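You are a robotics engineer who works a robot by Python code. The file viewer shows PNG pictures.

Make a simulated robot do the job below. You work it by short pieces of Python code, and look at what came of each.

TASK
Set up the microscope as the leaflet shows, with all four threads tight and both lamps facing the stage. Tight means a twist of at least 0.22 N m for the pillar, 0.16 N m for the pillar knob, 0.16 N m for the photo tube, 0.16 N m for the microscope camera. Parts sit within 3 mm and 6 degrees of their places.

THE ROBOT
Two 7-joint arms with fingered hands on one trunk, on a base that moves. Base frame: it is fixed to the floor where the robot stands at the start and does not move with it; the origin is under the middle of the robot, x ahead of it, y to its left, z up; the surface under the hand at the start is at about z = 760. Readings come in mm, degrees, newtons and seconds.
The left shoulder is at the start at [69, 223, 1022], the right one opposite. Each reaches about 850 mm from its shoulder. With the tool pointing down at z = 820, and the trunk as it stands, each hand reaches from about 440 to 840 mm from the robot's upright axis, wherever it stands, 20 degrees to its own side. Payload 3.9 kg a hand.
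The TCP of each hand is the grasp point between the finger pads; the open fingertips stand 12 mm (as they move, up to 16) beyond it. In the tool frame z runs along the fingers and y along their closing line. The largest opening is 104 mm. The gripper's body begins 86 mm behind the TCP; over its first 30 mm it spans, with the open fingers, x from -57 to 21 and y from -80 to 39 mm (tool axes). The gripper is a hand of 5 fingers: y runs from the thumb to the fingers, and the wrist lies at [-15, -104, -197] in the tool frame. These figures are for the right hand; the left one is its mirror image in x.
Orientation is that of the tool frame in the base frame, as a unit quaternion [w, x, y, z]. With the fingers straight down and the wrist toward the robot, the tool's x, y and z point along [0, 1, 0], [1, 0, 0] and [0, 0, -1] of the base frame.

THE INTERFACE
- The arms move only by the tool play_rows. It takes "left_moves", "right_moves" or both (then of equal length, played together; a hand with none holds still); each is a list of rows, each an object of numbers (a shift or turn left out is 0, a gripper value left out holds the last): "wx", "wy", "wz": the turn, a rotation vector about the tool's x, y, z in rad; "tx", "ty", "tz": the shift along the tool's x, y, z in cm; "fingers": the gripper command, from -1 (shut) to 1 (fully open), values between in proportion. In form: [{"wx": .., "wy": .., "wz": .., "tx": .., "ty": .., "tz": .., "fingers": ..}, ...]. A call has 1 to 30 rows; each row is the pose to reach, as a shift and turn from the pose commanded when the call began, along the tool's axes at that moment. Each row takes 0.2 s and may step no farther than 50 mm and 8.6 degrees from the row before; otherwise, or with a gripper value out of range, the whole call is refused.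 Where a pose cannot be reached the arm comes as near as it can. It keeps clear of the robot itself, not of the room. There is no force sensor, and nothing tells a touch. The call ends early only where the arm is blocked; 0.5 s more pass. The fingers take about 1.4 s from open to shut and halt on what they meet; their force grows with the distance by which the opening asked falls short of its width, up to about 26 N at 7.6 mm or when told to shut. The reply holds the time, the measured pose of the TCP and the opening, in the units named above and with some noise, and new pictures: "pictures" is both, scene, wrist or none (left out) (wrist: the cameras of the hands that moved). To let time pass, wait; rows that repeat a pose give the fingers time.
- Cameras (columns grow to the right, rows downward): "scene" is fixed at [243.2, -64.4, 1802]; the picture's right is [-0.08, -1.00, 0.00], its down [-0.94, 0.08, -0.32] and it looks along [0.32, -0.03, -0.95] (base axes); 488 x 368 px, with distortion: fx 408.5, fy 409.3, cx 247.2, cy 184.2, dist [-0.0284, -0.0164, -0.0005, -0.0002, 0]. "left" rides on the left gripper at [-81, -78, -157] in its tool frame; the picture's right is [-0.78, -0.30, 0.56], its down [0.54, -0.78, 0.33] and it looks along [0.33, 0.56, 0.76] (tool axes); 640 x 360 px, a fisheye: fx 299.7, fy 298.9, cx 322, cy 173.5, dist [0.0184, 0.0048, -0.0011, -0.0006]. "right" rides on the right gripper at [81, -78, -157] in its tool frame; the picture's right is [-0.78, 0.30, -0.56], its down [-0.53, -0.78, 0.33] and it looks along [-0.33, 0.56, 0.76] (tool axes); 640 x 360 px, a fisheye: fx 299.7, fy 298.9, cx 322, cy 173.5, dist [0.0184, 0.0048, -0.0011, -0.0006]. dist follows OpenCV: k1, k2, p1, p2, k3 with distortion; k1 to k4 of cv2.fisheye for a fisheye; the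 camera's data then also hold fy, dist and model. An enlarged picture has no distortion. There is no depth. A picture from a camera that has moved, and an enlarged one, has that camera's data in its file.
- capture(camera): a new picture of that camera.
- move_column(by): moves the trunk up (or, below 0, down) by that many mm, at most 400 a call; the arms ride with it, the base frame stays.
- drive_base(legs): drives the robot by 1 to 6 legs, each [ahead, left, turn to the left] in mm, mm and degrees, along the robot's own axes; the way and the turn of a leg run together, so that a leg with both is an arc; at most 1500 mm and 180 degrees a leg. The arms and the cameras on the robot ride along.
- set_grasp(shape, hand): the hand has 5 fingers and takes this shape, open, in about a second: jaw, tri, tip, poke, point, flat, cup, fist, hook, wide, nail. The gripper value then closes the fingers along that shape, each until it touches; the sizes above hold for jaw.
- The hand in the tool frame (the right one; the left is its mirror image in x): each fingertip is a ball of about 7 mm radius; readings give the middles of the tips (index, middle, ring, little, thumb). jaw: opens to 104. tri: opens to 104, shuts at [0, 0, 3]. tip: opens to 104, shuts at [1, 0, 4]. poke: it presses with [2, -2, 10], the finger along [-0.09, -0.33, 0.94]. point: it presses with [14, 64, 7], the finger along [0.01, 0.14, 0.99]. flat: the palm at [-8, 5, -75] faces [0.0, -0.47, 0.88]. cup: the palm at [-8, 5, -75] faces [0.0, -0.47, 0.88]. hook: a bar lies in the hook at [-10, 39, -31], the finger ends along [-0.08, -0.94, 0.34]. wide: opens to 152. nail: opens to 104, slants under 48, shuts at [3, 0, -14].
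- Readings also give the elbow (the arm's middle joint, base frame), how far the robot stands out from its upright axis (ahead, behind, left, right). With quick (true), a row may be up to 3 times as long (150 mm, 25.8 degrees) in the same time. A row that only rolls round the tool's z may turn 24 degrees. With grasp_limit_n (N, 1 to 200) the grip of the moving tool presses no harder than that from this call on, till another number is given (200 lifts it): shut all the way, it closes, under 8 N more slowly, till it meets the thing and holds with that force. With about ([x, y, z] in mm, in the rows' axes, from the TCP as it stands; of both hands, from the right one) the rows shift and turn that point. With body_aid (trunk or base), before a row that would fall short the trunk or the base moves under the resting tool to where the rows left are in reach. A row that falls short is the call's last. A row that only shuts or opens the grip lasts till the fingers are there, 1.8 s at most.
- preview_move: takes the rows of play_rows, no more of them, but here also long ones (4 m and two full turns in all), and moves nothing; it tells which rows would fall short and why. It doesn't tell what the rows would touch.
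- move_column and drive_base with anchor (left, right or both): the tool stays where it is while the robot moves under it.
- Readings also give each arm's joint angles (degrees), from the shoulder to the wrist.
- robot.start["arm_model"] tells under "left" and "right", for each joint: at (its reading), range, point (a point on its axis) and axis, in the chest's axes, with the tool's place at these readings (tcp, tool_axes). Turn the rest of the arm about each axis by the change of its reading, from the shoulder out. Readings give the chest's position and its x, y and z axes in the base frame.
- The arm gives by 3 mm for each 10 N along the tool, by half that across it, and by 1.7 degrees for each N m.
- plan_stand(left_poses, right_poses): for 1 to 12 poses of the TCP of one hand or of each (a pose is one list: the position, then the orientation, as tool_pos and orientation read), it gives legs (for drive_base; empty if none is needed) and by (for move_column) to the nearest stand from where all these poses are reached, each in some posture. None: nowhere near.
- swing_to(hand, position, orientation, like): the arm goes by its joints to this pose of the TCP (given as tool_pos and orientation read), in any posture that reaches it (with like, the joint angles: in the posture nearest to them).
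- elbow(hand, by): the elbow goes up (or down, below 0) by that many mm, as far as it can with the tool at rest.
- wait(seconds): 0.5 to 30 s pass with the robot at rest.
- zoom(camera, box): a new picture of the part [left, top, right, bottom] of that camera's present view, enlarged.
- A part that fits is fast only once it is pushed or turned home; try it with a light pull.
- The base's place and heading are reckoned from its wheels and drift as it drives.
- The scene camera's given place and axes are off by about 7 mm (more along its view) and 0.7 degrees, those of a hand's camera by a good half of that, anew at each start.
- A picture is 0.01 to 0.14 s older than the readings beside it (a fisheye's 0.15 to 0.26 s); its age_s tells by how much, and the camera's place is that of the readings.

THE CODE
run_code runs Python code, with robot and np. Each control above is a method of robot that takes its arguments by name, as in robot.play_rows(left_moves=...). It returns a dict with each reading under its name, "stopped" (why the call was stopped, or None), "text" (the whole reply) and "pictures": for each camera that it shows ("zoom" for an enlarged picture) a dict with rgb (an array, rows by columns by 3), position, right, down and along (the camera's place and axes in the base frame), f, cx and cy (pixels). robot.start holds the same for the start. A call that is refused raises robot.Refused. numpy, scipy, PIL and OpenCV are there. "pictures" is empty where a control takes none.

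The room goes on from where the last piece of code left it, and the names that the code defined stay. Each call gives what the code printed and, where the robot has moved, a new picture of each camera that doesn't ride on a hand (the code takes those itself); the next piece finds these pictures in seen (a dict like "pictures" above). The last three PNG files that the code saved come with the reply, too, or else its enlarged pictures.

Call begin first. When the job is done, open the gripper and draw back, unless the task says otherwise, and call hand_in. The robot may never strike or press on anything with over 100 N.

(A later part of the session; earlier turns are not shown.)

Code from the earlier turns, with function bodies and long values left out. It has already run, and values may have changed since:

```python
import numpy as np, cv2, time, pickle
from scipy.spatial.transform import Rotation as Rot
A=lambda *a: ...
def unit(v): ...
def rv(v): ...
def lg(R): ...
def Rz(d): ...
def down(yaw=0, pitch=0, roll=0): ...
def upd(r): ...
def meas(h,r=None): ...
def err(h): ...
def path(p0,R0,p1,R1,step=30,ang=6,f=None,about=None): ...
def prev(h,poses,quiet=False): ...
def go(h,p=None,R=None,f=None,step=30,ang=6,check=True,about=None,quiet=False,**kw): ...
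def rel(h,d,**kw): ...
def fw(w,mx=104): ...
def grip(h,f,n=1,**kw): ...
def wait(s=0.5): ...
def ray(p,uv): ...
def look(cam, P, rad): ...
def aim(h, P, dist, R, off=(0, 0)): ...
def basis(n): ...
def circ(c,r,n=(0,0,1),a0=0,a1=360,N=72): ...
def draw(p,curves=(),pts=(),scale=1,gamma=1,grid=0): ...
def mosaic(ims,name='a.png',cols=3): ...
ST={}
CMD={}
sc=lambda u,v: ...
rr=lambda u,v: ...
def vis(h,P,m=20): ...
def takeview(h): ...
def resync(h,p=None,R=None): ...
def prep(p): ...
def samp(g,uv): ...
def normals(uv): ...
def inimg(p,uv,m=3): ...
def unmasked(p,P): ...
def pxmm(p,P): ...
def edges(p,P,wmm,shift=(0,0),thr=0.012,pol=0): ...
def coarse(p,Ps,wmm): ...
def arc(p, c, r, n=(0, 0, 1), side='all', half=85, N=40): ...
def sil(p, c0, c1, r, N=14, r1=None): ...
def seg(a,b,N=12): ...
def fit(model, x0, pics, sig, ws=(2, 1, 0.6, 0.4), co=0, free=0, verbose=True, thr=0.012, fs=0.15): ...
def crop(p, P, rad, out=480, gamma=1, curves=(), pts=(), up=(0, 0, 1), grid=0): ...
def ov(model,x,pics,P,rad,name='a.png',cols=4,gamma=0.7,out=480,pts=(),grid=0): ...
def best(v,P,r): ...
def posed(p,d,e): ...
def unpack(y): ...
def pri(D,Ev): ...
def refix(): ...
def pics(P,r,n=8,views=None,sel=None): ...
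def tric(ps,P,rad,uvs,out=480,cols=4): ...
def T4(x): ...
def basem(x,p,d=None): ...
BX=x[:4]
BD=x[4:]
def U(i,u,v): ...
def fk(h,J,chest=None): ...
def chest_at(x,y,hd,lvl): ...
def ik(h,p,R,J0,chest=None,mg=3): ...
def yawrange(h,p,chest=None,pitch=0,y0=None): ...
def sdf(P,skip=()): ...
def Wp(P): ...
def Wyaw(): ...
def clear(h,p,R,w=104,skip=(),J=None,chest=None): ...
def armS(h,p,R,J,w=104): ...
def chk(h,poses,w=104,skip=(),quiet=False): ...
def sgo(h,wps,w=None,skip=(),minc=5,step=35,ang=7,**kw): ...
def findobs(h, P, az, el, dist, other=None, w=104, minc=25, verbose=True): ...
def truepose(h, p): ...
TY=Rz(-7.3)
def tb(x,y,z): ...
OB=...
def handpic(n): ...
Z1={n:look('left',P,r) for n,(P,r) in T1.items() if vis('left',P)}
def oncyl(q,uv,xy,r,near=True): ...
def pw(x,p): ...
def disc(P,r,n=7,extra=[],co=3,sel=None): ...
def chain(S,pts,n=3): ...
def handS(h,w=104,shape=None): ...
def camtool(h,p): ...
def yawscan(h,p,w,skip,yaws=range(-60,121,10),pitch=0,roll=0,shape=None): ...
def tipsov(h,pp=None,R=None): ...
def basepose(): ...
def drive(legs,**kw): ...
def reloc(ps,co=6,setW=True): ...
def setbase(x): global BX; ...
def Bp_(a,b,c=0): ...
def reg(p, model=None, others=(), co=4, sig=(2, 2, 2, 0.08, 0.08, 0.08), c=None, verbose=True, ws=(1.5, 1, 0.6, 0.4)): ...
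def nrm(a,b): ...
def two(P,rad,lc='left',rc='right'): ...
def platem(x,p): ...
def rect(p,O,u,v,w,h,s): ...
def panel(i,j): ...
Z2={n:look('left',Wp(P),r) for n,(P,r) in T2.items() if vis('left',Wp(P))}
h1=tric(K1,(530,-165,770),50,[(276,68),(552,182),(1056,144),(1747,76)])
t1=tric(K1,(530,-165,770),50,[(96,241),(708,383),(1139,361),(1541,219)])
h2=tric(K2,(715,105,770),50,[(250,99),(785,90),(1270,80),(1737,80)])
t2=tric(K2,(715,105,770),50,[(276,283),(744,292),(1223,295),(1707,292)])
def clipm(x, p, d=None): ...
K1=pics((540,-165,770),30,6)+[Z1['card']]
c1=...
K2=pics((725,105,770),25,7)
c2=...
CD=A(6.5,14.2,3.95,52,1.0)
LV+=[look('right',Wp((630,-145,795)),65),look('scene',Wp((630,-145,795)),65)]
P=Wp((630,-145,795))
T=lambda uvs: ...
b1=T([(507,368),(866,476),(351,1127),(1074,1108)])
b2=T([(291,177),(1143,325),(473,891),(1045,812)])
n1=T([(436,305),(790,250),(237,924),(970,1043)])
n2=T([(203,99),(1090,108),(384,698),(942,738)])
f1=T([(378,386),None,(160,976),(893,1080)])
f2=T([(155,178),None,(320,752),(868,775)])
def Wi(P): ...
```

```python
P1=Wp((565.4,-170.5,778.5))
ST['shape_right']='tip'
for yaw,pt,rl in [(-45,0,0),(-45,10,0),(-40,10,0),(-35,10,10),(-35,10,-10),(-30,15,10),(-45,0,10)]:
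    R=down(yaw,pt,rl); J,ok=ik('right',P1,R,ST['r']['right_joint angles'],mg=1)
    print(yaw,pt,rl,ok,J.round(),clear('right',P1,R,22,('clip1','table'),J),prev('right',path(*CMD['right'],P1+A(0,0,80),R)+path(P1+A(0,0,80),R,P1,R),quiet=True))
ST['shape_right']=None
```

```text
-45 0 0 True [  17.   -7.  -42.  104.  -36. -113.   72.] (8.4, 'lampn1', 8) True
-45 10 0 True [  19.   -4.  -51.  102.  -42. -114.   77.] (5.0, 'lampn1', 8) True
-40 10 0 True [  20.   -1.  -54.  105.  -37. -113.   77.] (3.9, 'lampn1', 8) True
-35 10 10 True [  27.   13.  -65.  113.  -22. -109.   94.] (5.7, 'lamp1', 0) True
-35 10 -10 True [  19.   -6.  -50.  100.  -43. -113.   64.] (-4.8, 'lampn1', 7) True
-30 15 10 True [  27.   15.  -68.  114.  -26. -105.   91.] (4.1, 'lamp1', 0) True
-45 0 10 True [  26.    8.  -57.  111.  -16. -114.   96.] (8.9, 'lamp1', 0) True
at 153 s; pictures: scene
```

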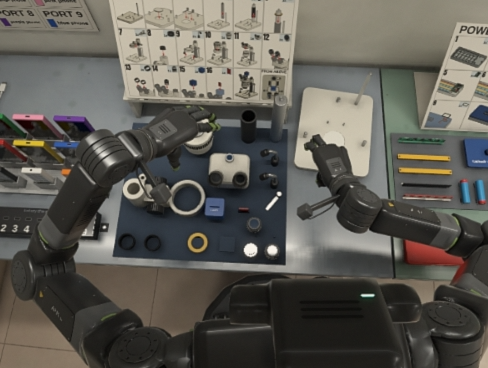

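```python
def chk(h,poses,w=104,skip=(),quiet=False):
    J=A(ST['r'][h+'_joint angles']); worst=(1e3,); oh='left' if h=='right' else 'right'
    OP,Or=armS(oh,*CMD[oh],ST['r'][oh+'_joint angles'],ST['r'][oh+'_gripper_width']); dm=1e3
    for i,x in enumerate(poses):
        J,ok=ik(h,x[0],x[1],J,mg=0); c=clear(h,x[0],x[1],w,skip,J)
        if c[0]<worst[0]: worst=c+(i,len(poses))
        Q,r=armS(h,x[0],x[1],J,w); dm=min(dm,(np.linalg.norm(Q[:,None]-OP[None],axis=2)-r[:,None]-Or[None]).min())
    if not quiet: print('clearance',worst,'other arm',round(dm))
    if dm<10: return (-1,'other arm')
    return worst
def shape(h,s): upd(robot.set_grasp(shape=s,hand=h))
sgo('left',[((620,150,1040),down(-50,15))])
sgo('right',[((580,-250,900),down(0,0))]); shape('right','tip'); grip('right',fw(24))
R=down(-45); off=A(0.5,-2,1)
sgo('right',[(P1+A(0,-5,100),R),(P1+A(0,0,22)-off,R)],skip=('clip1',),minc=4)
wait(0.5); pr=look('right',P1,45); pl=look('left',P1,45)
x=fit(clipm,[*Wp(c1[:3]),135.2,0,0],[pr],[3,3,0.3,2,0,0],co=3); ct,cR=camtool('right',pr); print('hub in tool',cR.T@(x[:3]-ct),ST['r']['right_fingertips'])
ov(lambda x,p:clipm(x,p)+tipsov('right',ct,cR)(x,p),x,[pr,pl],P1+A(-10,10,5),45,out=800)
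```

```text
clearance (130.7, 'phones', 76, 0, 4) other arm 240
left pos [ 621.5  147.8 1039.4] err [ 1.5 -2.2 -0.6] rot [-0.02 -0.05 -0.02] w 103.8 J [39.3, 58.2, -8.0, 111.1, 91.5, -78.2, -17.7]
clearance (77.1, 'lampn2', 0, 0, 4) other arm 276
right pos [ 580.8 -251.6  900.5] err [ 0.8 -1.6  0.5] rot [ 0.    0.16 -0.16] w 69.6 J [49.9, 36.4, -54.1, 130.8, 29.7, -103.7, 65.5]
right width 23.0 tips [[-0.2, 18.0, 3.7], [-8.6, -4.2, -48.0], [-25.4, -7.3, -56.2], [-35.4, -7.8, -62.1], [0.2, -19.5, 2.3]]
clearance (8.3, 'lamp1', 0, 9, 10) other arm 143
right pos [ 566.3 -171.8  798.3] err [ 1.6 -4.8 -1.2] rot [ 0.02  0.26 -0.44] w 23.0 J [83.3, 10.7, -109.7, 106.6, 53.6, -103.5, 146.3]
fit [ 563.79 -170.93  765.06  135.34    0.      0.  ] med [0.12] n [71] 
hub in tool [ 0.0057 -1.9352 32.6214] [[-0.3, 19.4, 3.8], [-9.7, -4.4, -47.3], [-24.8, -6.9, -54.8], [-35.4, -7.8, -62.1], [0.2, -19.5, 2.3]]
at 163 s; pictures: scene, a.png
```

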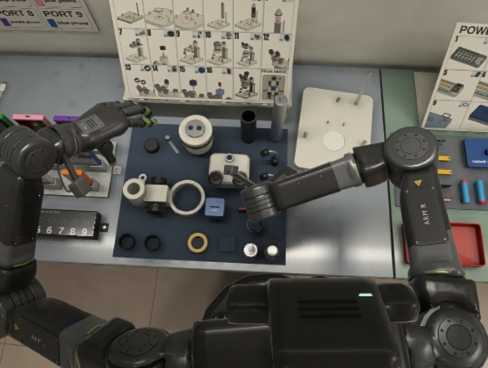

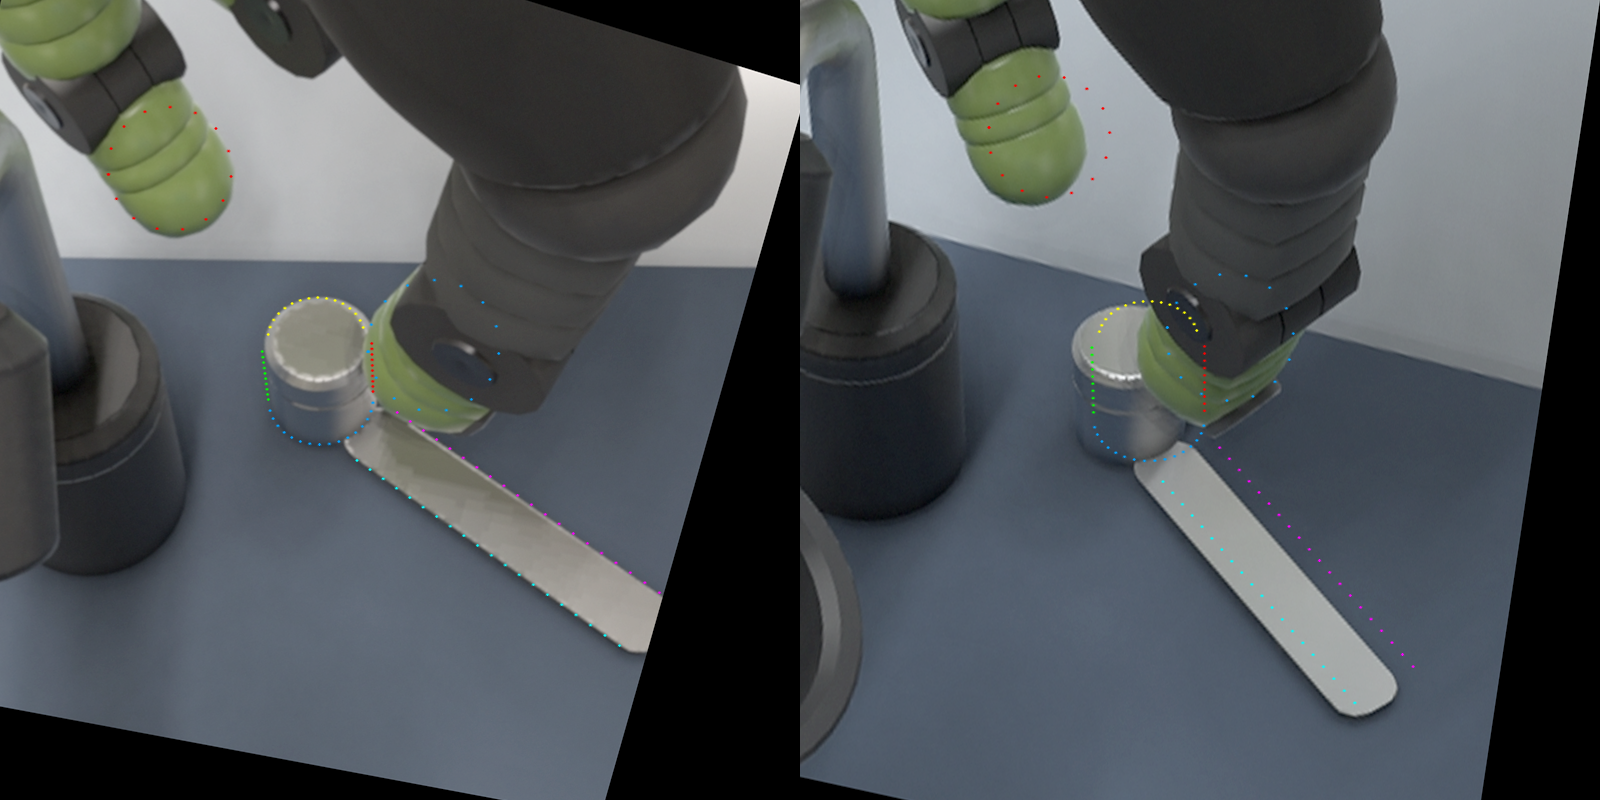

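```python
def centre(h,m,want,step=8):
    c,C=CMD[h]; return go(h,c+C@(A(m)-A(want)),step=step)
centre('right',cR.T@(x[:3]-ct),(0.3,0,13)); wait(0.5)
pr=look('right',P1,45); x=fit(clipm,[*Wp(c1[:3]),135.2,0,0],[pr],[3,3,0.3,2,0,0],co=3); ct,cR=camtool('right',pr); m=cR.T@(x[:3]-ct); print('hub in tool',m)
if np.linalg.norm(m-A(0.3,0,13))>0.8: centre('right',m,(0.3,0,13))
a=look('left',P1,35)
grip('right',-1,n=3,grasp_limit_n=8); b=look('left',P1,35)
rel('right',(0,0,25),step=6); wait(0.5); c=look('left',P1+A(-10,10,20),45); d=look('right',P1+A(-10,10,20),45)
mosaic([crop(a,P1,35),crop(b,P1,35),crop(c,P1+A(-10,10,20),45),crop(d,P1+A(-10,10,20),45)],cols=4)
```

```text
right pos [ 565.3 -168.5  781.1] err [ 2.2 -2.7  1.2] rot [ 0.02  0.26 -0.33] w 23.0 J [81.3, 9.9, -110.8, 104.9, 51.7, -102.5, 146.7]
fit [ 563.44 -171.42  765.1   134.63    0.      0.  ] med [0.1] n [77] 
hub in tool [-1.0423  1.8107 16.203 ]
right pos [ 565.9 -168.9  778.2] err [ 2.5 -0.8  1.5] rot [ 0.12  0.3  -0.18] w 26.1 J [81.0, 10.1, -111.0, 104.7, 51.4, -102.1, 146.5]
right width 7.8 tips [[1.1, 13.1, 4.2], [-8.9, -4.5, -50.3], [-25.5, -7.0, -58.5], [-35.8, -8.0, -64.6], [-0.3, -10.4, 3.1]]
right pos [ 564.7 -169.6  802.1] err [ 1.3 -1.5  0.4] rot [-0.09  0.21 -0.23] w 7.9 J [82.9, 10.9, -108.7, 107.2, 53.4, -104.6, 146.2]
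at 170 s; pictures: scene, a.png
```

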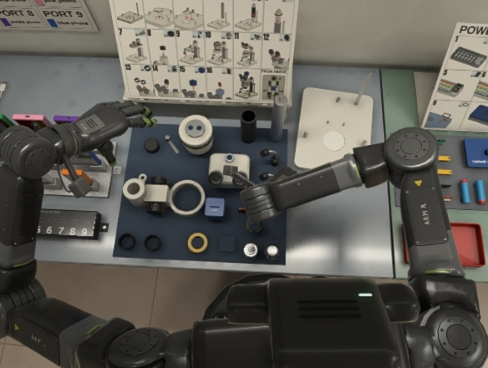

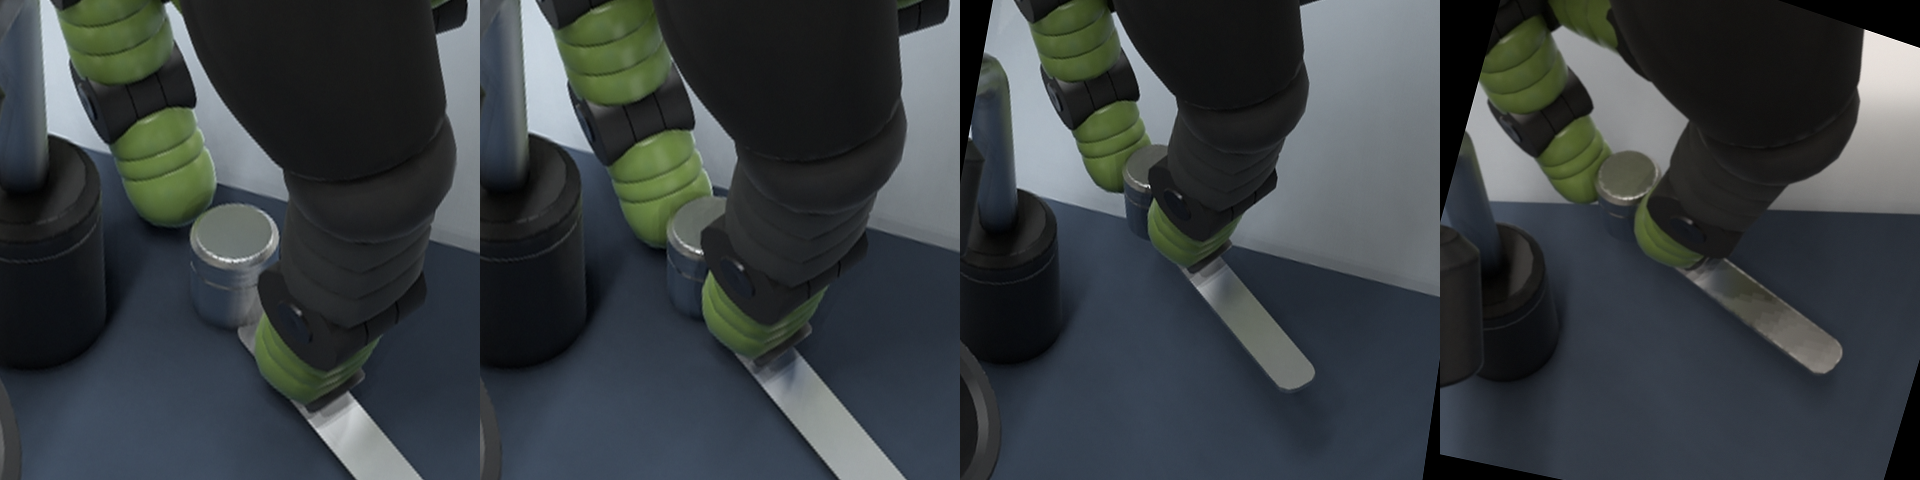

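```python
del OB['clip1']
Pt=Bp_(52,-22,0); R=down(BX[3])
sgo('right',[(CMD['right'][0]+A(0,0,70),None),((640,-310,880),R),(Pt+A(0,0,60),R),(Pt+A(-1,2,31),R)],skip=('cpR',),minc=4,step=25)
for az,el,d in [(-50,22,440),(-42,22,420),(-35,22,400),(-30,20,400)]:
    print(az,el,d); o=findobs('left',Pt+A(0,0,10),az,el,d,minc=35)
```

```text
clearance (11.9, 'lampn1', 4, 0, 18) other arm 139
right pos [ 748.9 -369.1  814.2] err [ 0.2 -2.9  2.2] rot [-0.18 -0.14 -0.33] w 8.9 J [92.4, 41.3, -115.4, 91.1, 46.8, -54.4, 86.7]
-50 22 440
obs [ 643. -168.  939.] ((49.6, 'pillar', 30), 24, array([ 31.,  23., -37., 112.,  65., -40., -54.]), (110, 30)) 17
-42 22 420
obs [ 619. -217.  943.] ((71.1, 'cup2', 76), 24, array([ 36.,  19., -49., 118.,  36., -46., -44.]), (110, 30)) 14
-35 22 400
no observer pose
-30 20 400
obs [ 606. -241.  947.] ((65.2, 'tube', 69), 24, array([ 12.,   7., -41., 115.,  17., -17., -20.]), (140, 110)) 7
at 174 s; pictures: scene
```

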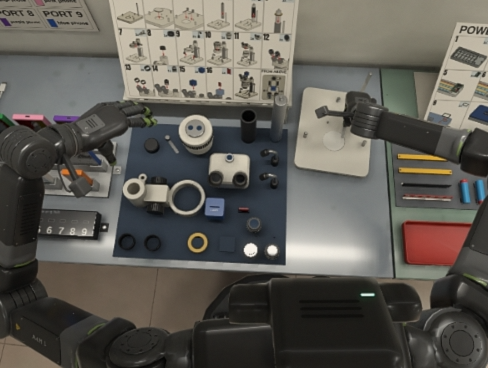

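```python
o=findobs('left',Pt+A(0,0,10),-50,22,480,minc=35)
sgo('left',[(o[0]+A(-20,40,70),o[1]),o],minc=25); wait(0.5)
def basem(x,p,d=None):
    d=BD if d is None else d
    R,t=T4(x); W=lambda P:np.asarray(P,float)@R.T+t
    cs=[arc(p,t,30.25,side='all')] if False else []
    x0,x1,yw=d[:3]
    for a,b in [((x0+20,yw,0),(x1-20,yw,0)),((x0+20,-yw,0),(x1-20,-yw,0)),((x1,-yw+20,0),(x1,yw-20,0)),((x0,-yw+20,0),(x0,yw-20,0))]:
        cs.append(seg(W(a),W(b),30))
    for n,(a,b,r,h) in dict(pinL=(0,80,d[3],19),pinR=(0,-80,d[3],19),cpL=(52,22,d[4],7),cpR=(52,-22,d[4],7),stud=(d[7],0,d[5],13),rod=(d[7],d[8],d[6],100)).items():
        if n in ST.get('hid',()): continue
        cs+=sil(p,W((a,b,2)),W((a,b,h)),r,N=8 if h<50 else 20)
    return cs
def two(P,rad,lc='left',rc='right',v=False):
    out=[]
    for c in (lc,rc):
        a=look(c,Bp_(30,0),125); b=look(c,P,rad); x=reg(a,others=(b,),verbose=v); ST['reg_'+c]=a; out.append(b)
    return out
Pv=Pt+A(-15,4,15)
pl,pr=two(Pv,40,v=True)
x=fit(clipm,[*(meas('right')[0]-A(0,0,13)),166.4,0,0],[pl,pr],[3,3,3,5,5,5],co=3,thr=0.008); print(x[:3]-Pt)
pin=lambda p,P,r,h:sil(p,P,P+A(0,0,h),r,8)
ov(lambda x,p:clipm(x,p)+pin(p,Pt,2.5,9),x,[pl,pr],Pv,40,out=800)
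mosaic([draw(crop(ST['reg_'+c],Bp_(30,0),130,640),basem(BX,ST['reg_'+c])) for c in ('left','right')],'b.png')
```

```text
obs [641. -90. 930.] ((46.9, 'pillar', 30), 79, array([ 37.,  31., -43., 124.,  35., -61., -34.]), (50, -90)) 25
clearance (47.0, 'pillar', 30, 10, 11) other arm 79
left pos [641.6 -93.7 927.6] err [ 0.3 -3.3 -2.8] rot [ 0.16  0.27 -0.07] w 103.8 J [37.1, 30.9, -42.9, 124.7, 34.6, -61.4, -34.1]
fit [ 2.76  0.54  2.05  0.02 -0.05  0.02] med [0.07] n [203] 
fit [-0.32 -0.12  0.57  0.02 -0.01  0.03] med [0.1] n [127] 
fit [ 750.52 -370.96  799.28  162.2    -0.6     2.32] med [0.08, 0.1] n [75, 62] 
[ 0.7717 -2.7188 18.2834]
at 178 s; pictures: scene, a.png, b.png
```

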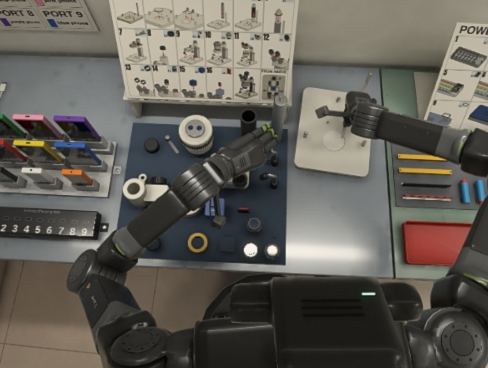

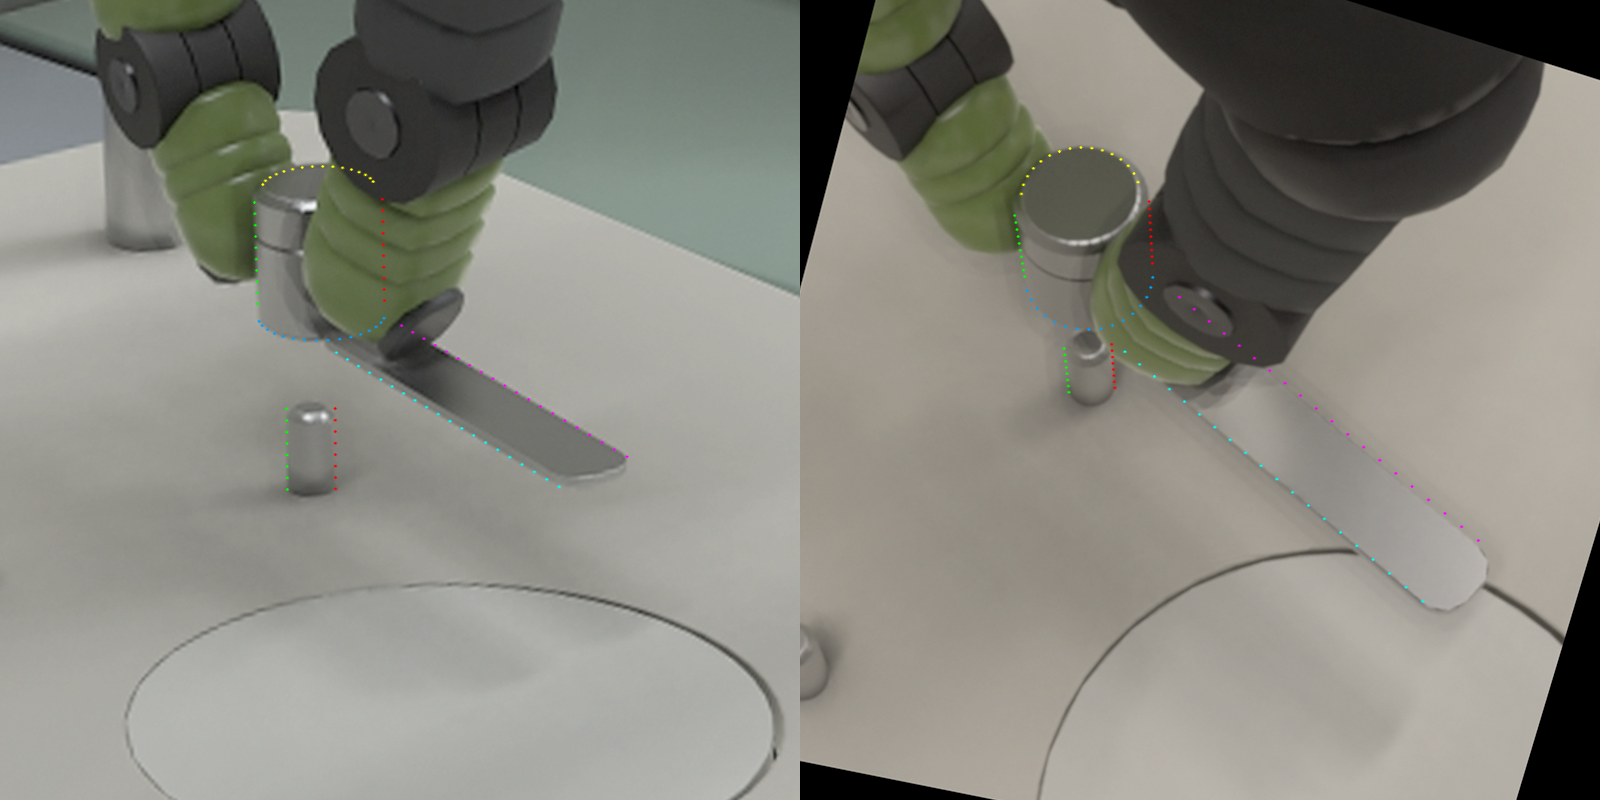

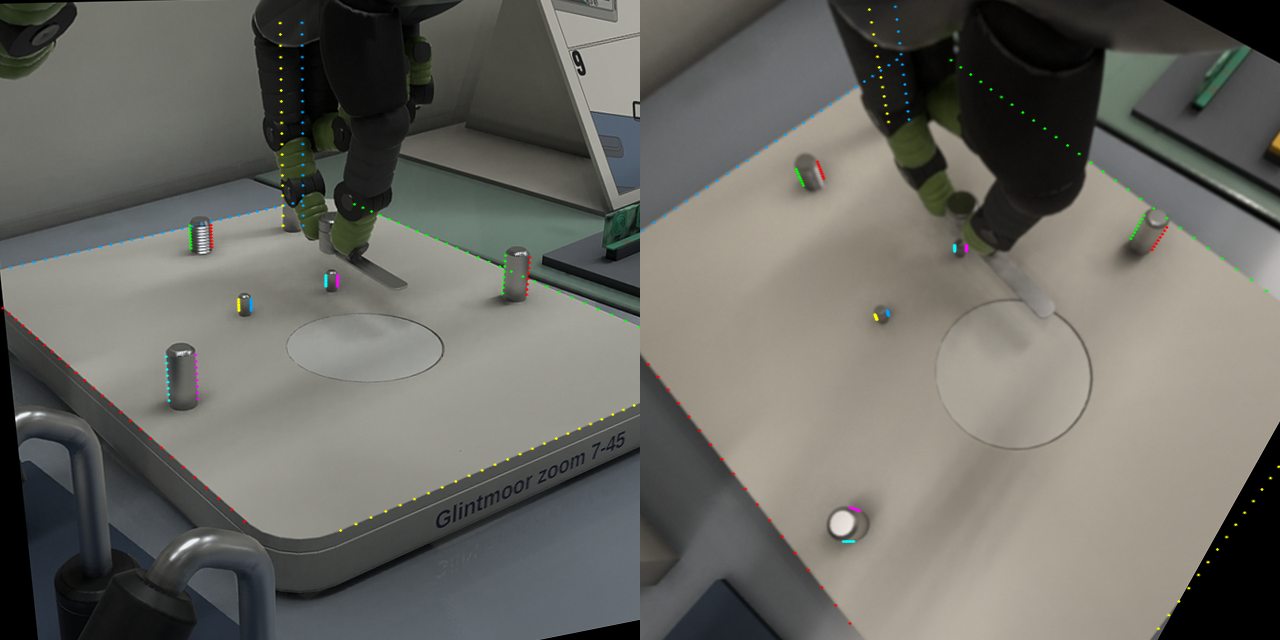

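```python
def Rn(x3,a,b): return Rot.align_vectors([nrm(a,b)],[[0,0,1]])[0].as_matrix()@Rz(x3)
def corr(h,p,Rp,pt,Rt,g=1.0,gr=1.0,step=4,**kw):
    c,C=CMD[h]; dR=rv(lg(Rt@Rp.T)*gr); p=A(p); q=p+(A(pt)-p)*g
    return go(h,q+dR@(c-p),dR@C,step=step,ang=3,**kw)
azT=180+BX[3]
def clipservo(h,Pt,x,z,n=4,tol=0.35):
    for k in range(n):
        corr(h,x[:3],Rn(*x[3:]),Pt+A(0,0,z),Rz(azT),gr=1 if k==0 else 0.5); wait(0.5)
        ps=two(Pt+A(-15,4,10),40)
        x=fit(clipm,[*(Pt+A(0,0,z)),azT,0,0],ps,[2,2,2,3,3,3],ws=(1.5,1,.6,.4),co=1.5,thr=0.008); print('offset',(x[:3]-Pt).round(2),(x[3:]-[azT,0,0]).round(1))
        if np.linalg.norm((x[:3]-Pt)[:2])<tol: break
    ov(lambda x,p:clipm(x,p)+pin(p,Pt,2.5,9),x,ps,Pt+A(-15,4,10),40,out=800)
    return x
x=clipservo('right',Pt,x,11.5)
```

```text
right pos [ 748.2 -365.5  807. ] err [ 0.4 -1.3  1.6] rot [-0.07  0.2  -0.42] w 8.9 J [91.8, 42.4, -115.1, 90.1, 49.3, -49.2, 81.6]
fit [ 750.03 -366.97  792.98  166.23    0.19   -0.07] med [0.11, 0.09] n [75, 66] 
offset [ 0.28  1.28 11.98] [-0.1  0.2 -0.1]
right pos [ 747.7 -367.8  806.3] err [ 0.2 -2.4  1.4] rot [-0.04  0.3  -0.49] w 8.9 J [91.8, 42.6, -115.1, 90.1, 49.3, -49.1, 81.5]
fit [ 749.63 -368.22  792.7   166.1     0.23   -0.06] med [0.09, 0.13] n [75, 63] 
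offset [-0.12  0.03 11.7 ] [-0.3  0.2 -0.1]
at 181 s; pictures: scene, a.png
```

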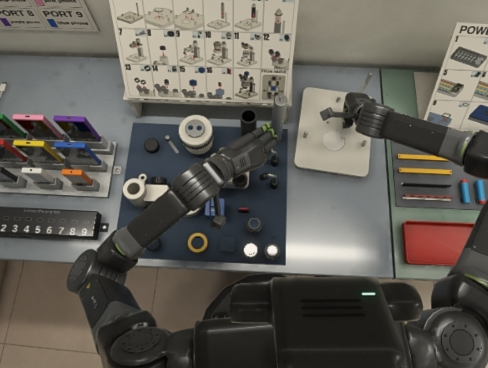

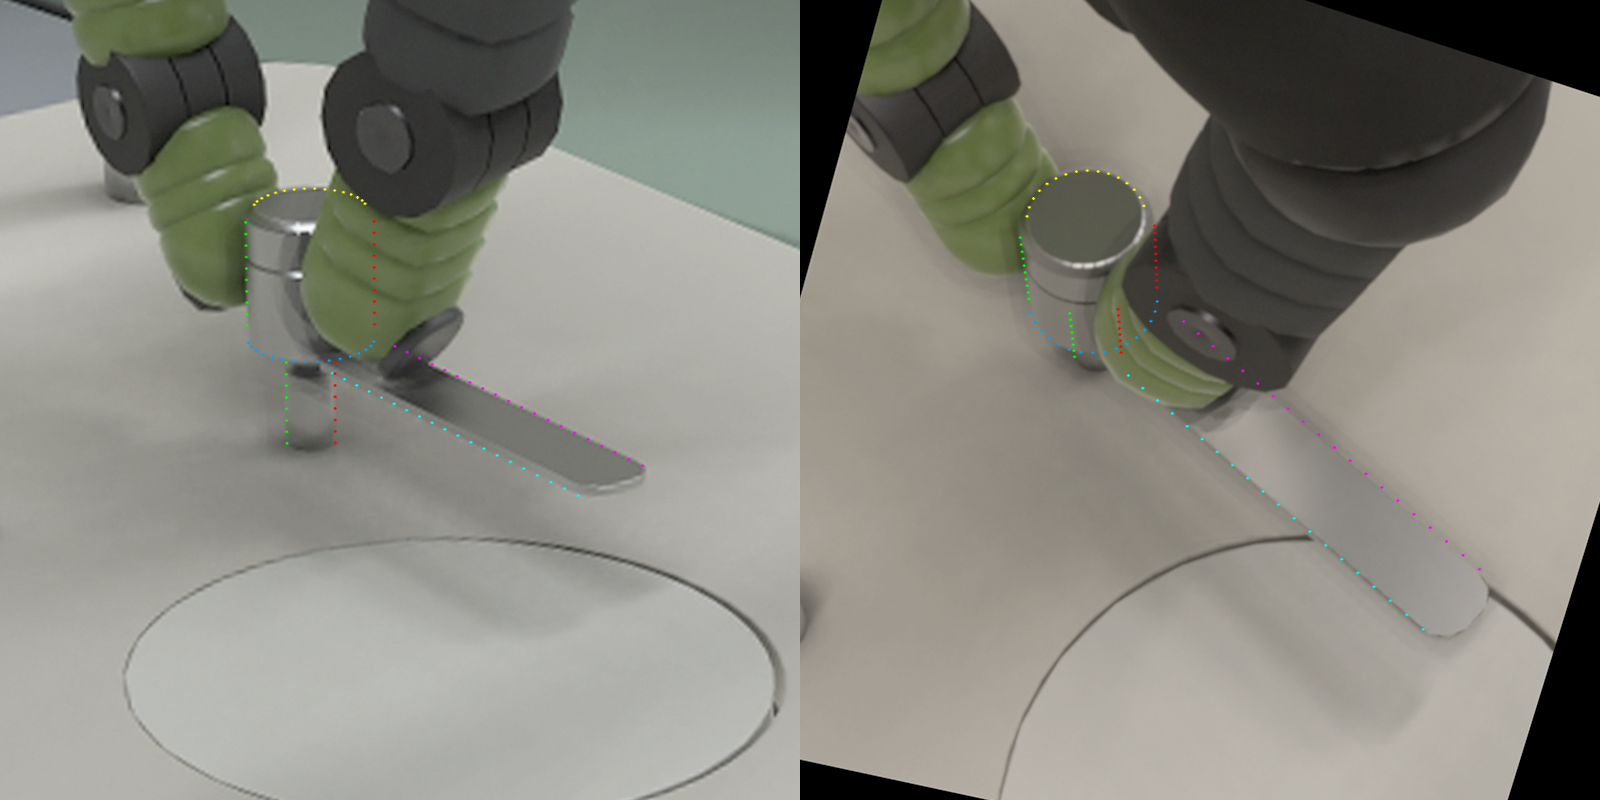

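```python
def clipmeas(Pt,z):
    wait(0.5); ps=two(Pt+A(-15,4,8),40)
    x=fit(clipm,[*(Pt+A(0,0,z)),azT,0,0],ps,[2,2,3,3,3,3],ws=(1.5,1,.6,.4),co=2.5,thr=0.008); print('offset',(x[:3]-Pt).round(2),(x[3:]-[azT,0,0]).round(1)); return x,ps
rel('right',(0,0,-6),step=1.5); x,ps=clipmeas(Pt,5.7); ims=[draw(crop(p,Pt+A(-15,4,8),40,640),clipm(x,p)) for p in ps]
if x[2]-Pt[2]<7:
    rel('right',(0,0,-(x[2]-Pt[2])-0.8),step=1.5); x,ps=clipmeas(Pt,0); ims+=[draw(crop(p,Pt+A(-15,4,8),40,640),clipm(x,p)) for p in ps]
mosaic(ims,cols=2)
```

```text
right pos [ 747.3 -369.1  800.1] err [-0.2 -3.7  1.2] rot [-0.04  0.3  -0.49] w 8.9 J [91.0, 42.5, -115.1, 89.6, 48.6, -48.6, 81.8]
fit [ 749.72 -368.71  786.36  164.64   -0.55   -2.47] med [0.07, 0.05] n [76, 69] 
offset [-0.03 -0.47  5.36] [-1.7 -0.6 -2.5]
right pos [ 747.8 -367.8  794.7] err [ 0.3 -2.4  1.9] rot [ 0.19  0.19 -0.4 ] w 8.3 J [90.2, 42.3, -115.0, 89.0, 47.9, -48.2, 82.2]
fit [ 750.74 -369.57  779.95  163.79    0.29    1.5 ] med [0.21, 0.09] n [71, 67] 
offset [ 1.   -1.33 -1.05] [-2.6  0.3  1.5]
at 185 s; pictures: scene, a.png
```

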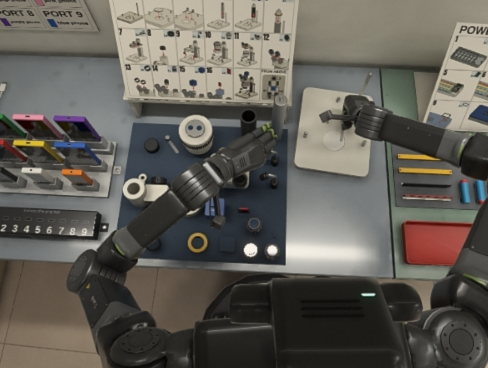

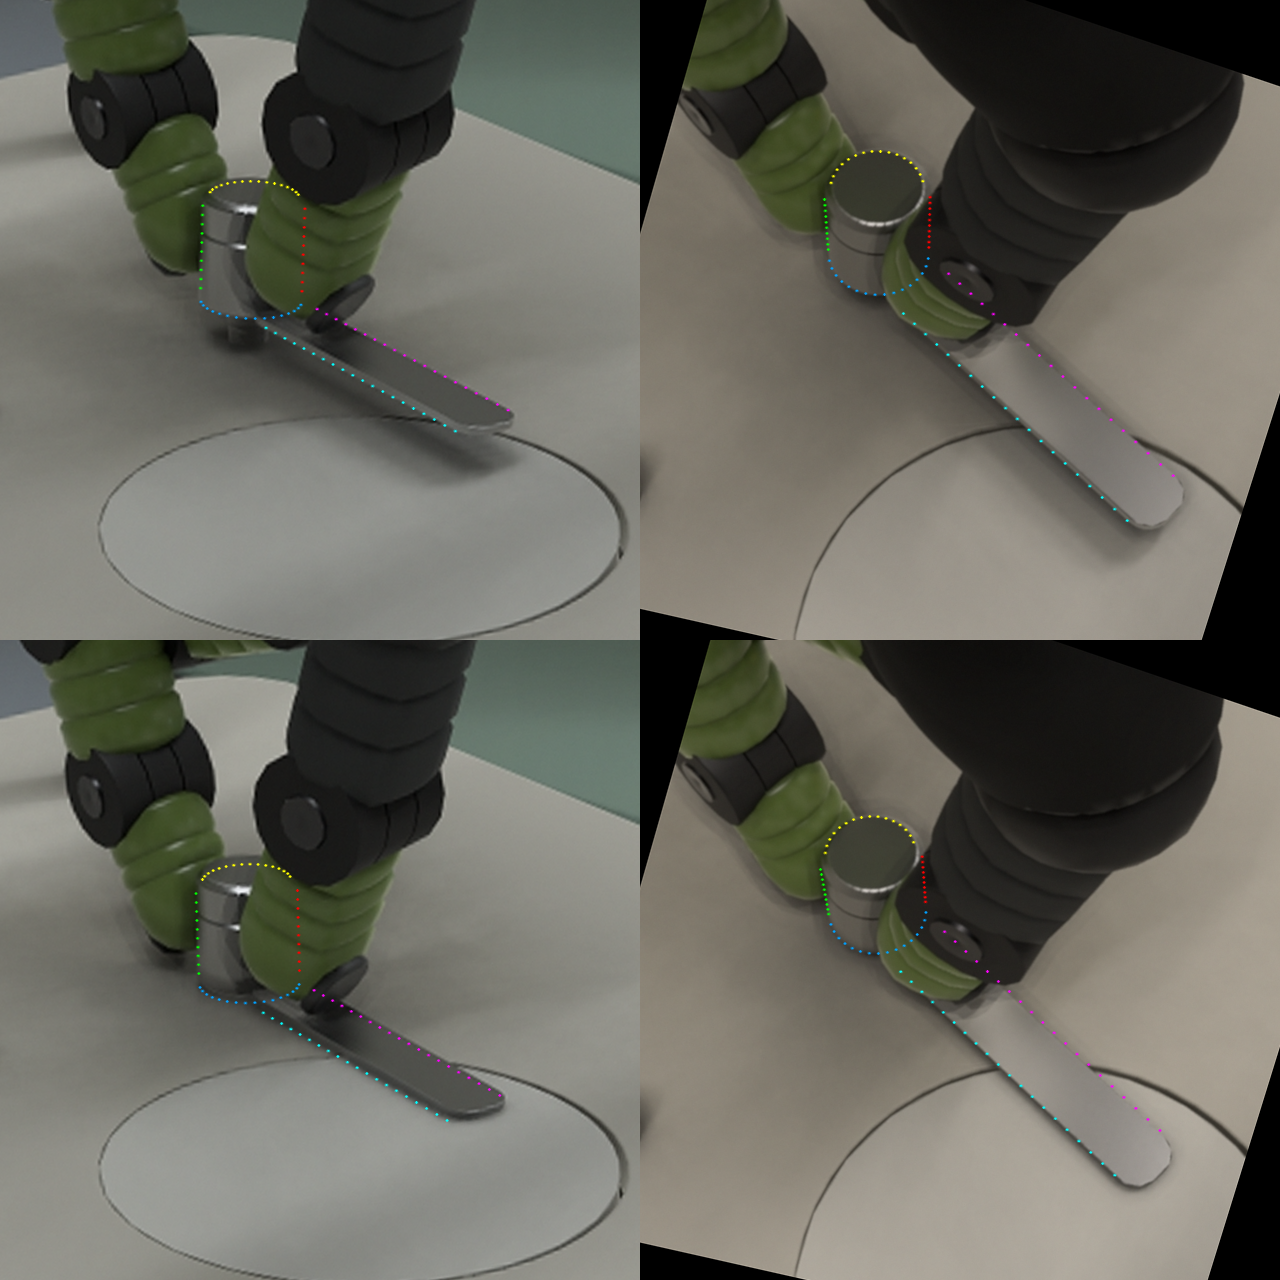

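```python
def turnabout(h,P,deg,dz=0,n=(0,0,1),ang=3,**kw):
    c,C=CMD[h]; P=A(P); R=rv(unit(n)*np.radians(deg)); a=C.T@(P-c)
    return go(h,P+R@(c-P)+unit(n)*dz,R@C,about=a,ang=ang,**kw)
e,_=err('right'); turnabout('right',Pt-e,2.3,-0.4)
grip('right',fw(24),n=2); rel('right',(0,0,25),step=8)
x,ps=clipmeas(Pt,0)
x=fit(clipm,[*Pt,azT,0,0],ps,[1,1,0.3,3,0,0],ws=(1,.6,.4),thr=0.008); print(x[:3]-Pt,x[3]-azT)
ov(clipm,x,ps,Pt+A(-15,4,8),40,out=800)
```

```text
right pos [ 748.  -367.6  794.9] err [ 0.5 -2.1  2.5] rot [ 0.22  0.31 -0.26] w 7.3 J [90.4, 42.7, -115.2, 88.8, 48.8, -46.2, 79.2]
right width 29.3 tips [[-0.2, 20.0, 3.9], [-9.8, -3.9, -48.9], [-25.4, -6.8, -56.1], [-35.8, -8.2, -62.6], [0.3, -23.7, 2.4]]
right pos [ 748.  -368.4  817.9] err [ 0.5 -2.9  0.5] rot [ 0.21  0.15 -0.27] w 23.6 J [93.1, 43.7, -115.3, 91.0, 51.0, -47.8, 77.9]
fit [ 750.05 -368.45  781.67  164.56   -1.49    0.48] med [0.12, 0.08] n [84, 86] 
offset [ 0.3  -0.2   0.67] [-1.8 -1.5  0.5]
fit [ 750.11 -368.66  781.13  164.05    0.      0.  ] med [0.2, 0.1] n [85, 88] 
[ 0.3604 -0.4213  0.1313] -2.3141079680448513
at 189 s; pictures: scene, a.png
```

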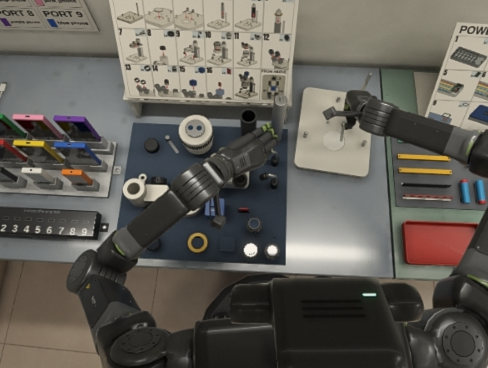

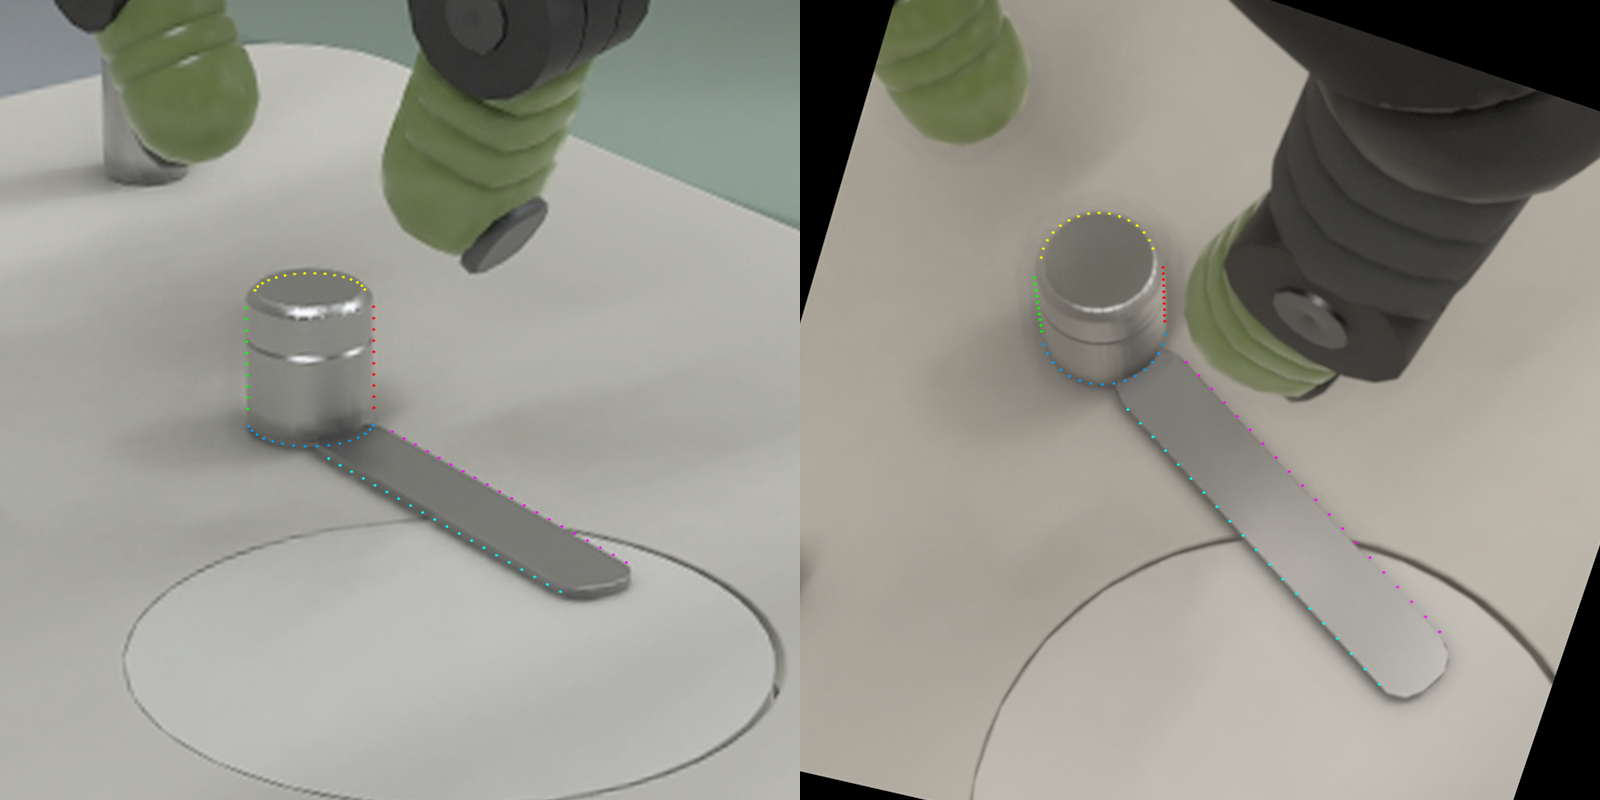

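```python
OB['cpR']=('cyl',749.6,-370.1,6.5,796)
sgo('right',[(CMD['right'][0]+A(0,0,50),None),((600,-450,900),down(20,10))],skip=('cpR',))
P2=Wp((753.3,120.3,778.5)); PtL=Bp_(52,22,0)
ST['shape_left']='tip'
print(ST['r']['chest position'],ST['r']['trunk travel left (down, up)'])
for lvl in (120,0):
    ch=chest_at(167,-128.7,0,lvl)
    for yaw,pt in [(0,0),(10,0),(10,10),(0,10),(10,20)]:
        R=down(yaw,pt); J,ok=ik('left',P2,R,ST['r']['left_joint angles'],ch,mg=1); R2=Rz(-44.8)@R; J2,ok2=ik('left',PtL+A(0,0,13),R2,J,ch,mg=1)
        print(lvl,yaw,pt,ok,J.round(),clear('left',P2,R,24,('clip2','table'),J,ch),ok2,J2.round(),clear('left',PtL+A(0,0,13),R2,24,('cpL','stand','table'),J2,ch))
ST['shape_left']=None
```

```text
clearance (29.4, 'rod', 29, 0, 7) other arm 99
right pos [ 597.8 -452.4  901. ] err [-2.2 -2.4  1. ] rot [-0.1  -0.07  0.02] w 23.6 J [105.1, 86.7, -118.1, 124.4, 55.7, -33.9, 34.8]
[153.4, -132.5, 1156.1] [-270.0, 121.0]
120 0 0 True [ 33.  19. -15.  85.  17. -73.  13.] (13.3, 'ledge', 6) False [ 75. -22. -89.  22.  76. -40.   0.] (4.1, 'pillar', 70)
120 10 0 True [ 32.  14. -12.  86.   6. -77.  21.] (13.8, 'ledge', 6) True [ 71. -22. -75.  26.  49. -46.  18.] (21.4, 'pillar', 70)
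120 10 10 True [ 25.  12.  -9.  92.  -1. -67.  20.] (17.7, 'knob', 42) True [ 51. -22. -37.  45.   8. -48.   9.] (24.5, 'pillar', 70)
120 0 10 True [ 25.  18. -12.  91.  12. -63.  13.] (13.2, 'knob', 42) True [ 54. -20. -38.  42.  23. -46.  -7.] (0.7, 'pillar', 70)
120 10 20 True [ 18.   7.  -5.  95.  -7. -55.  18.] (15.6, 'zoom', 53) True [ 42. -20. -34.  54.   1. -40.   7.] (27.2, 'cpR', 0)
0 0 0 True [ 47.  24. -13. 105.  23. -97.  18.] (-45.0, 'cup1', 76) True [ 72. -20. -41.  58.  26. -77.   5.] (-12.5, 'tubes', 76)
0 10 0 True [  47.   19.  -12.  106.   12. -101.   23.] (-44.1, 'cup2', 76) True [ 71. -22. -40.  60.  16. -80.  15.] (-9.3, 'tubes', 76)
0 10 10 True [ 40.  17. -10. 113.   6. -93.  22.] (-40.2, 'cup2', 66) True [ 62. -19. -40.  71.  10. -74.  15.] (-28.7, 'cam', 76)
0 0 10 True [ 40.  24. -11. 112.  18. -88.  18.] (-27.4, 'cup1', 66) True [ 65. -16. -42.  70.  22. -71.   6.] (-30.3, 'tubes', 66)
0 10 20 True [ 32.  14.  -7. 118.  -1. -82.  20.] (-31.3, 'cup2', 66) True [ 54. -18. -39.  79.   3. -66.  14.] (-31.4, 'tubes', 67)
at 191 s; pictures: scene
```

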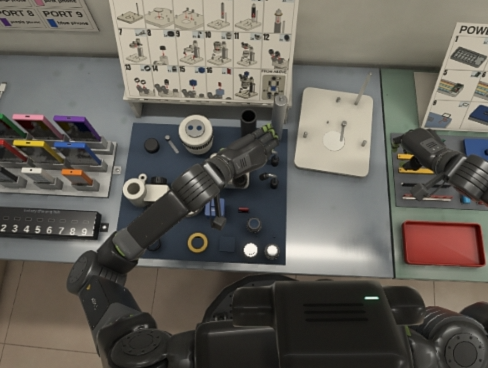

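```python
sgo('left',[(CMD['left'][0]+A(-30,40,70),None),((660,110,980),down(0,10))],minc=15)
shape('left','tip'); grip('left',fw(24))
R=down(8,5)
sgo('left',[(P2+A(-20,0,120),R),(P2+A(0,0,22),R)],skip=('clip2',),minc=8)
def findclip(h,P,az,z=765):
    wait(0.5); p=look(h,A(P[0],P[1],z+8),45); x=fit(clipm,[P[0],P[1],z,az,0,0],[p],[3,3,0.3,3,0,0],co=4); ct,cR=camtool(h,p)
    m=cR.T@(x[:3]-ct); dz=(meas(h)[0][2]-ct[2])/2; ST['lastp']=p
    ov(lambda x,p:clipm(x,p)+tipsov(h,ct,cR)(x,p),x,[p],A(P[0],P[1],z+12),45,out=640)
    print('hub in tool',m,'z by reading',meas(h)[0][2]-z,ST['r'][h+'_fingertips']); return x,m,ct,cR
x,m,ct,cR=findclip('left',P2,211.2)
```

```text
clearance (63.0, 'pillar', 20, 0, 16) other arm 280
left pos [659.  107.1 977.1] err [-1.  -2.9 -2.9] rot [ 0.18  0.1  -0.23] w 103.8 J [37.6, 30.3, -13.8, 123.9, 26.2, -101.2, 27.2]
left width 24.8 tips [[-0.2, 18.8, 3.8], [8.1, -3.8, -46.9], [25.1, -7.0, -55.2], [36.0, -8.6, -62.3], [0.7, -21.8, 3.0]]
clearance (16.1, 'ledge', 6, 6, 7) other arm 395
left pos [754.3 120.6 799.4] err [ 1.7 -1.5 -1.1] rot [-0.01 -0.04 -0.37] w 25.1 J [32.5, 23.1, -21.4, 91.1, 12.3, -73.1, 28.3]
fit [753.02 121.53 765.   211.86   0.     0.  ] med [0.09] n [37] 
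hub in tool [ 1.9958 -2.5872 35.2742] z by reading 34.89999999999998 [[-0.2, 18.8, 3.8], [8.1, -3.8, -46.9], [25.1, -7.0, -55.2], [36.0, -8.6, -62.3], [0.3, -19.6, 3.1]]
at 201 s; pictures: scene, a.png
```

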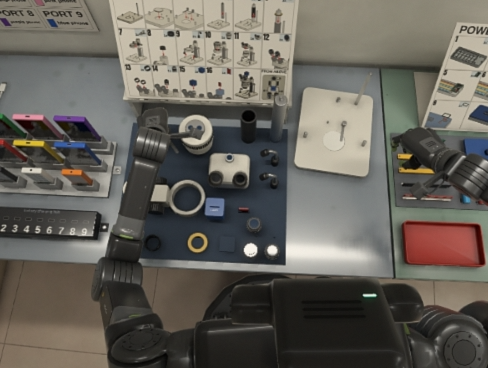

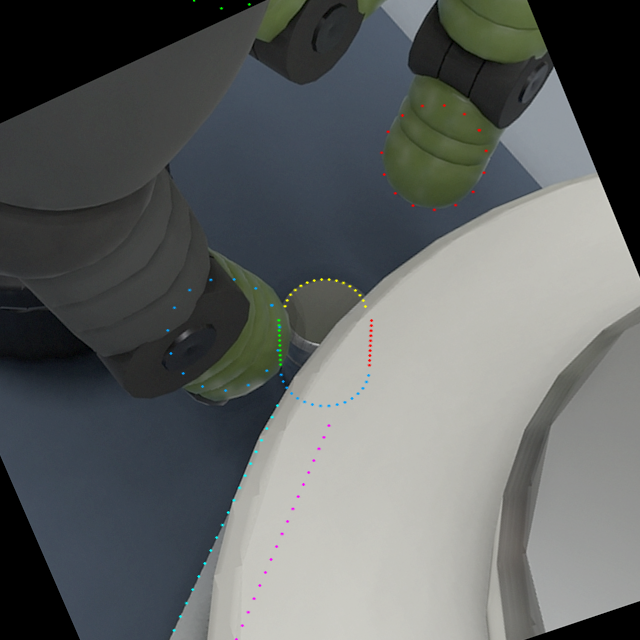

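```python
rel('left',CMD['left'][1]@A(1.9,-0.6,0))
rel('left',(0,0,-21.5),step=6); wait(0.5); a=look('left',P2,35); s=look('scene',P2,45)
grip('left',-1,n=3,grasp_limit_n=8); b=look('left',P2,35)
rel('left',(0,0,40),step=8); wait(0.5); c=look('left',P2+A(-10,-5,35),45)
mosaic([crop(a,P2,35),crop(b,P2,35),crop(c,P2+A(-10,-5,35),45)],cols=4)
```

```text
left pos [752.8 121.5 799.7] err [ 1.1 -2.4 -0.7] rot [-0.01 -0.04 -0.37] w 25.1 J [32.4, 23.3, -21.3, 91.4, 12.5, -73.2, 28.3]
left pos [750.  120.7 778.9] err [-1.7 -3.2 -0. ] rot [-0.01 -0.04 -0.21] w 25.2 J [30.7, 22.9, -21.6, 89.6, 11.4, -70.0, 28.6]
left width 9.7 tips [[-0.8, 10.1, 4.3], [8.4, -3.4, -51.2], [24.5, -7.0, -61.2], [35.7, -6.9, -66.8], [0.3, -13.0, 3.1]]
left pos [752.6 122.7 817.8] err [ 0.9 -1.2 -1.1] rot [-0.01 -0.04 -0.37] w 9.9 J [33.5, 23.5, -20.7, 93.3, 13.1, -76.1, 27.9]
at 208 s; pictures: scene, a.png
```

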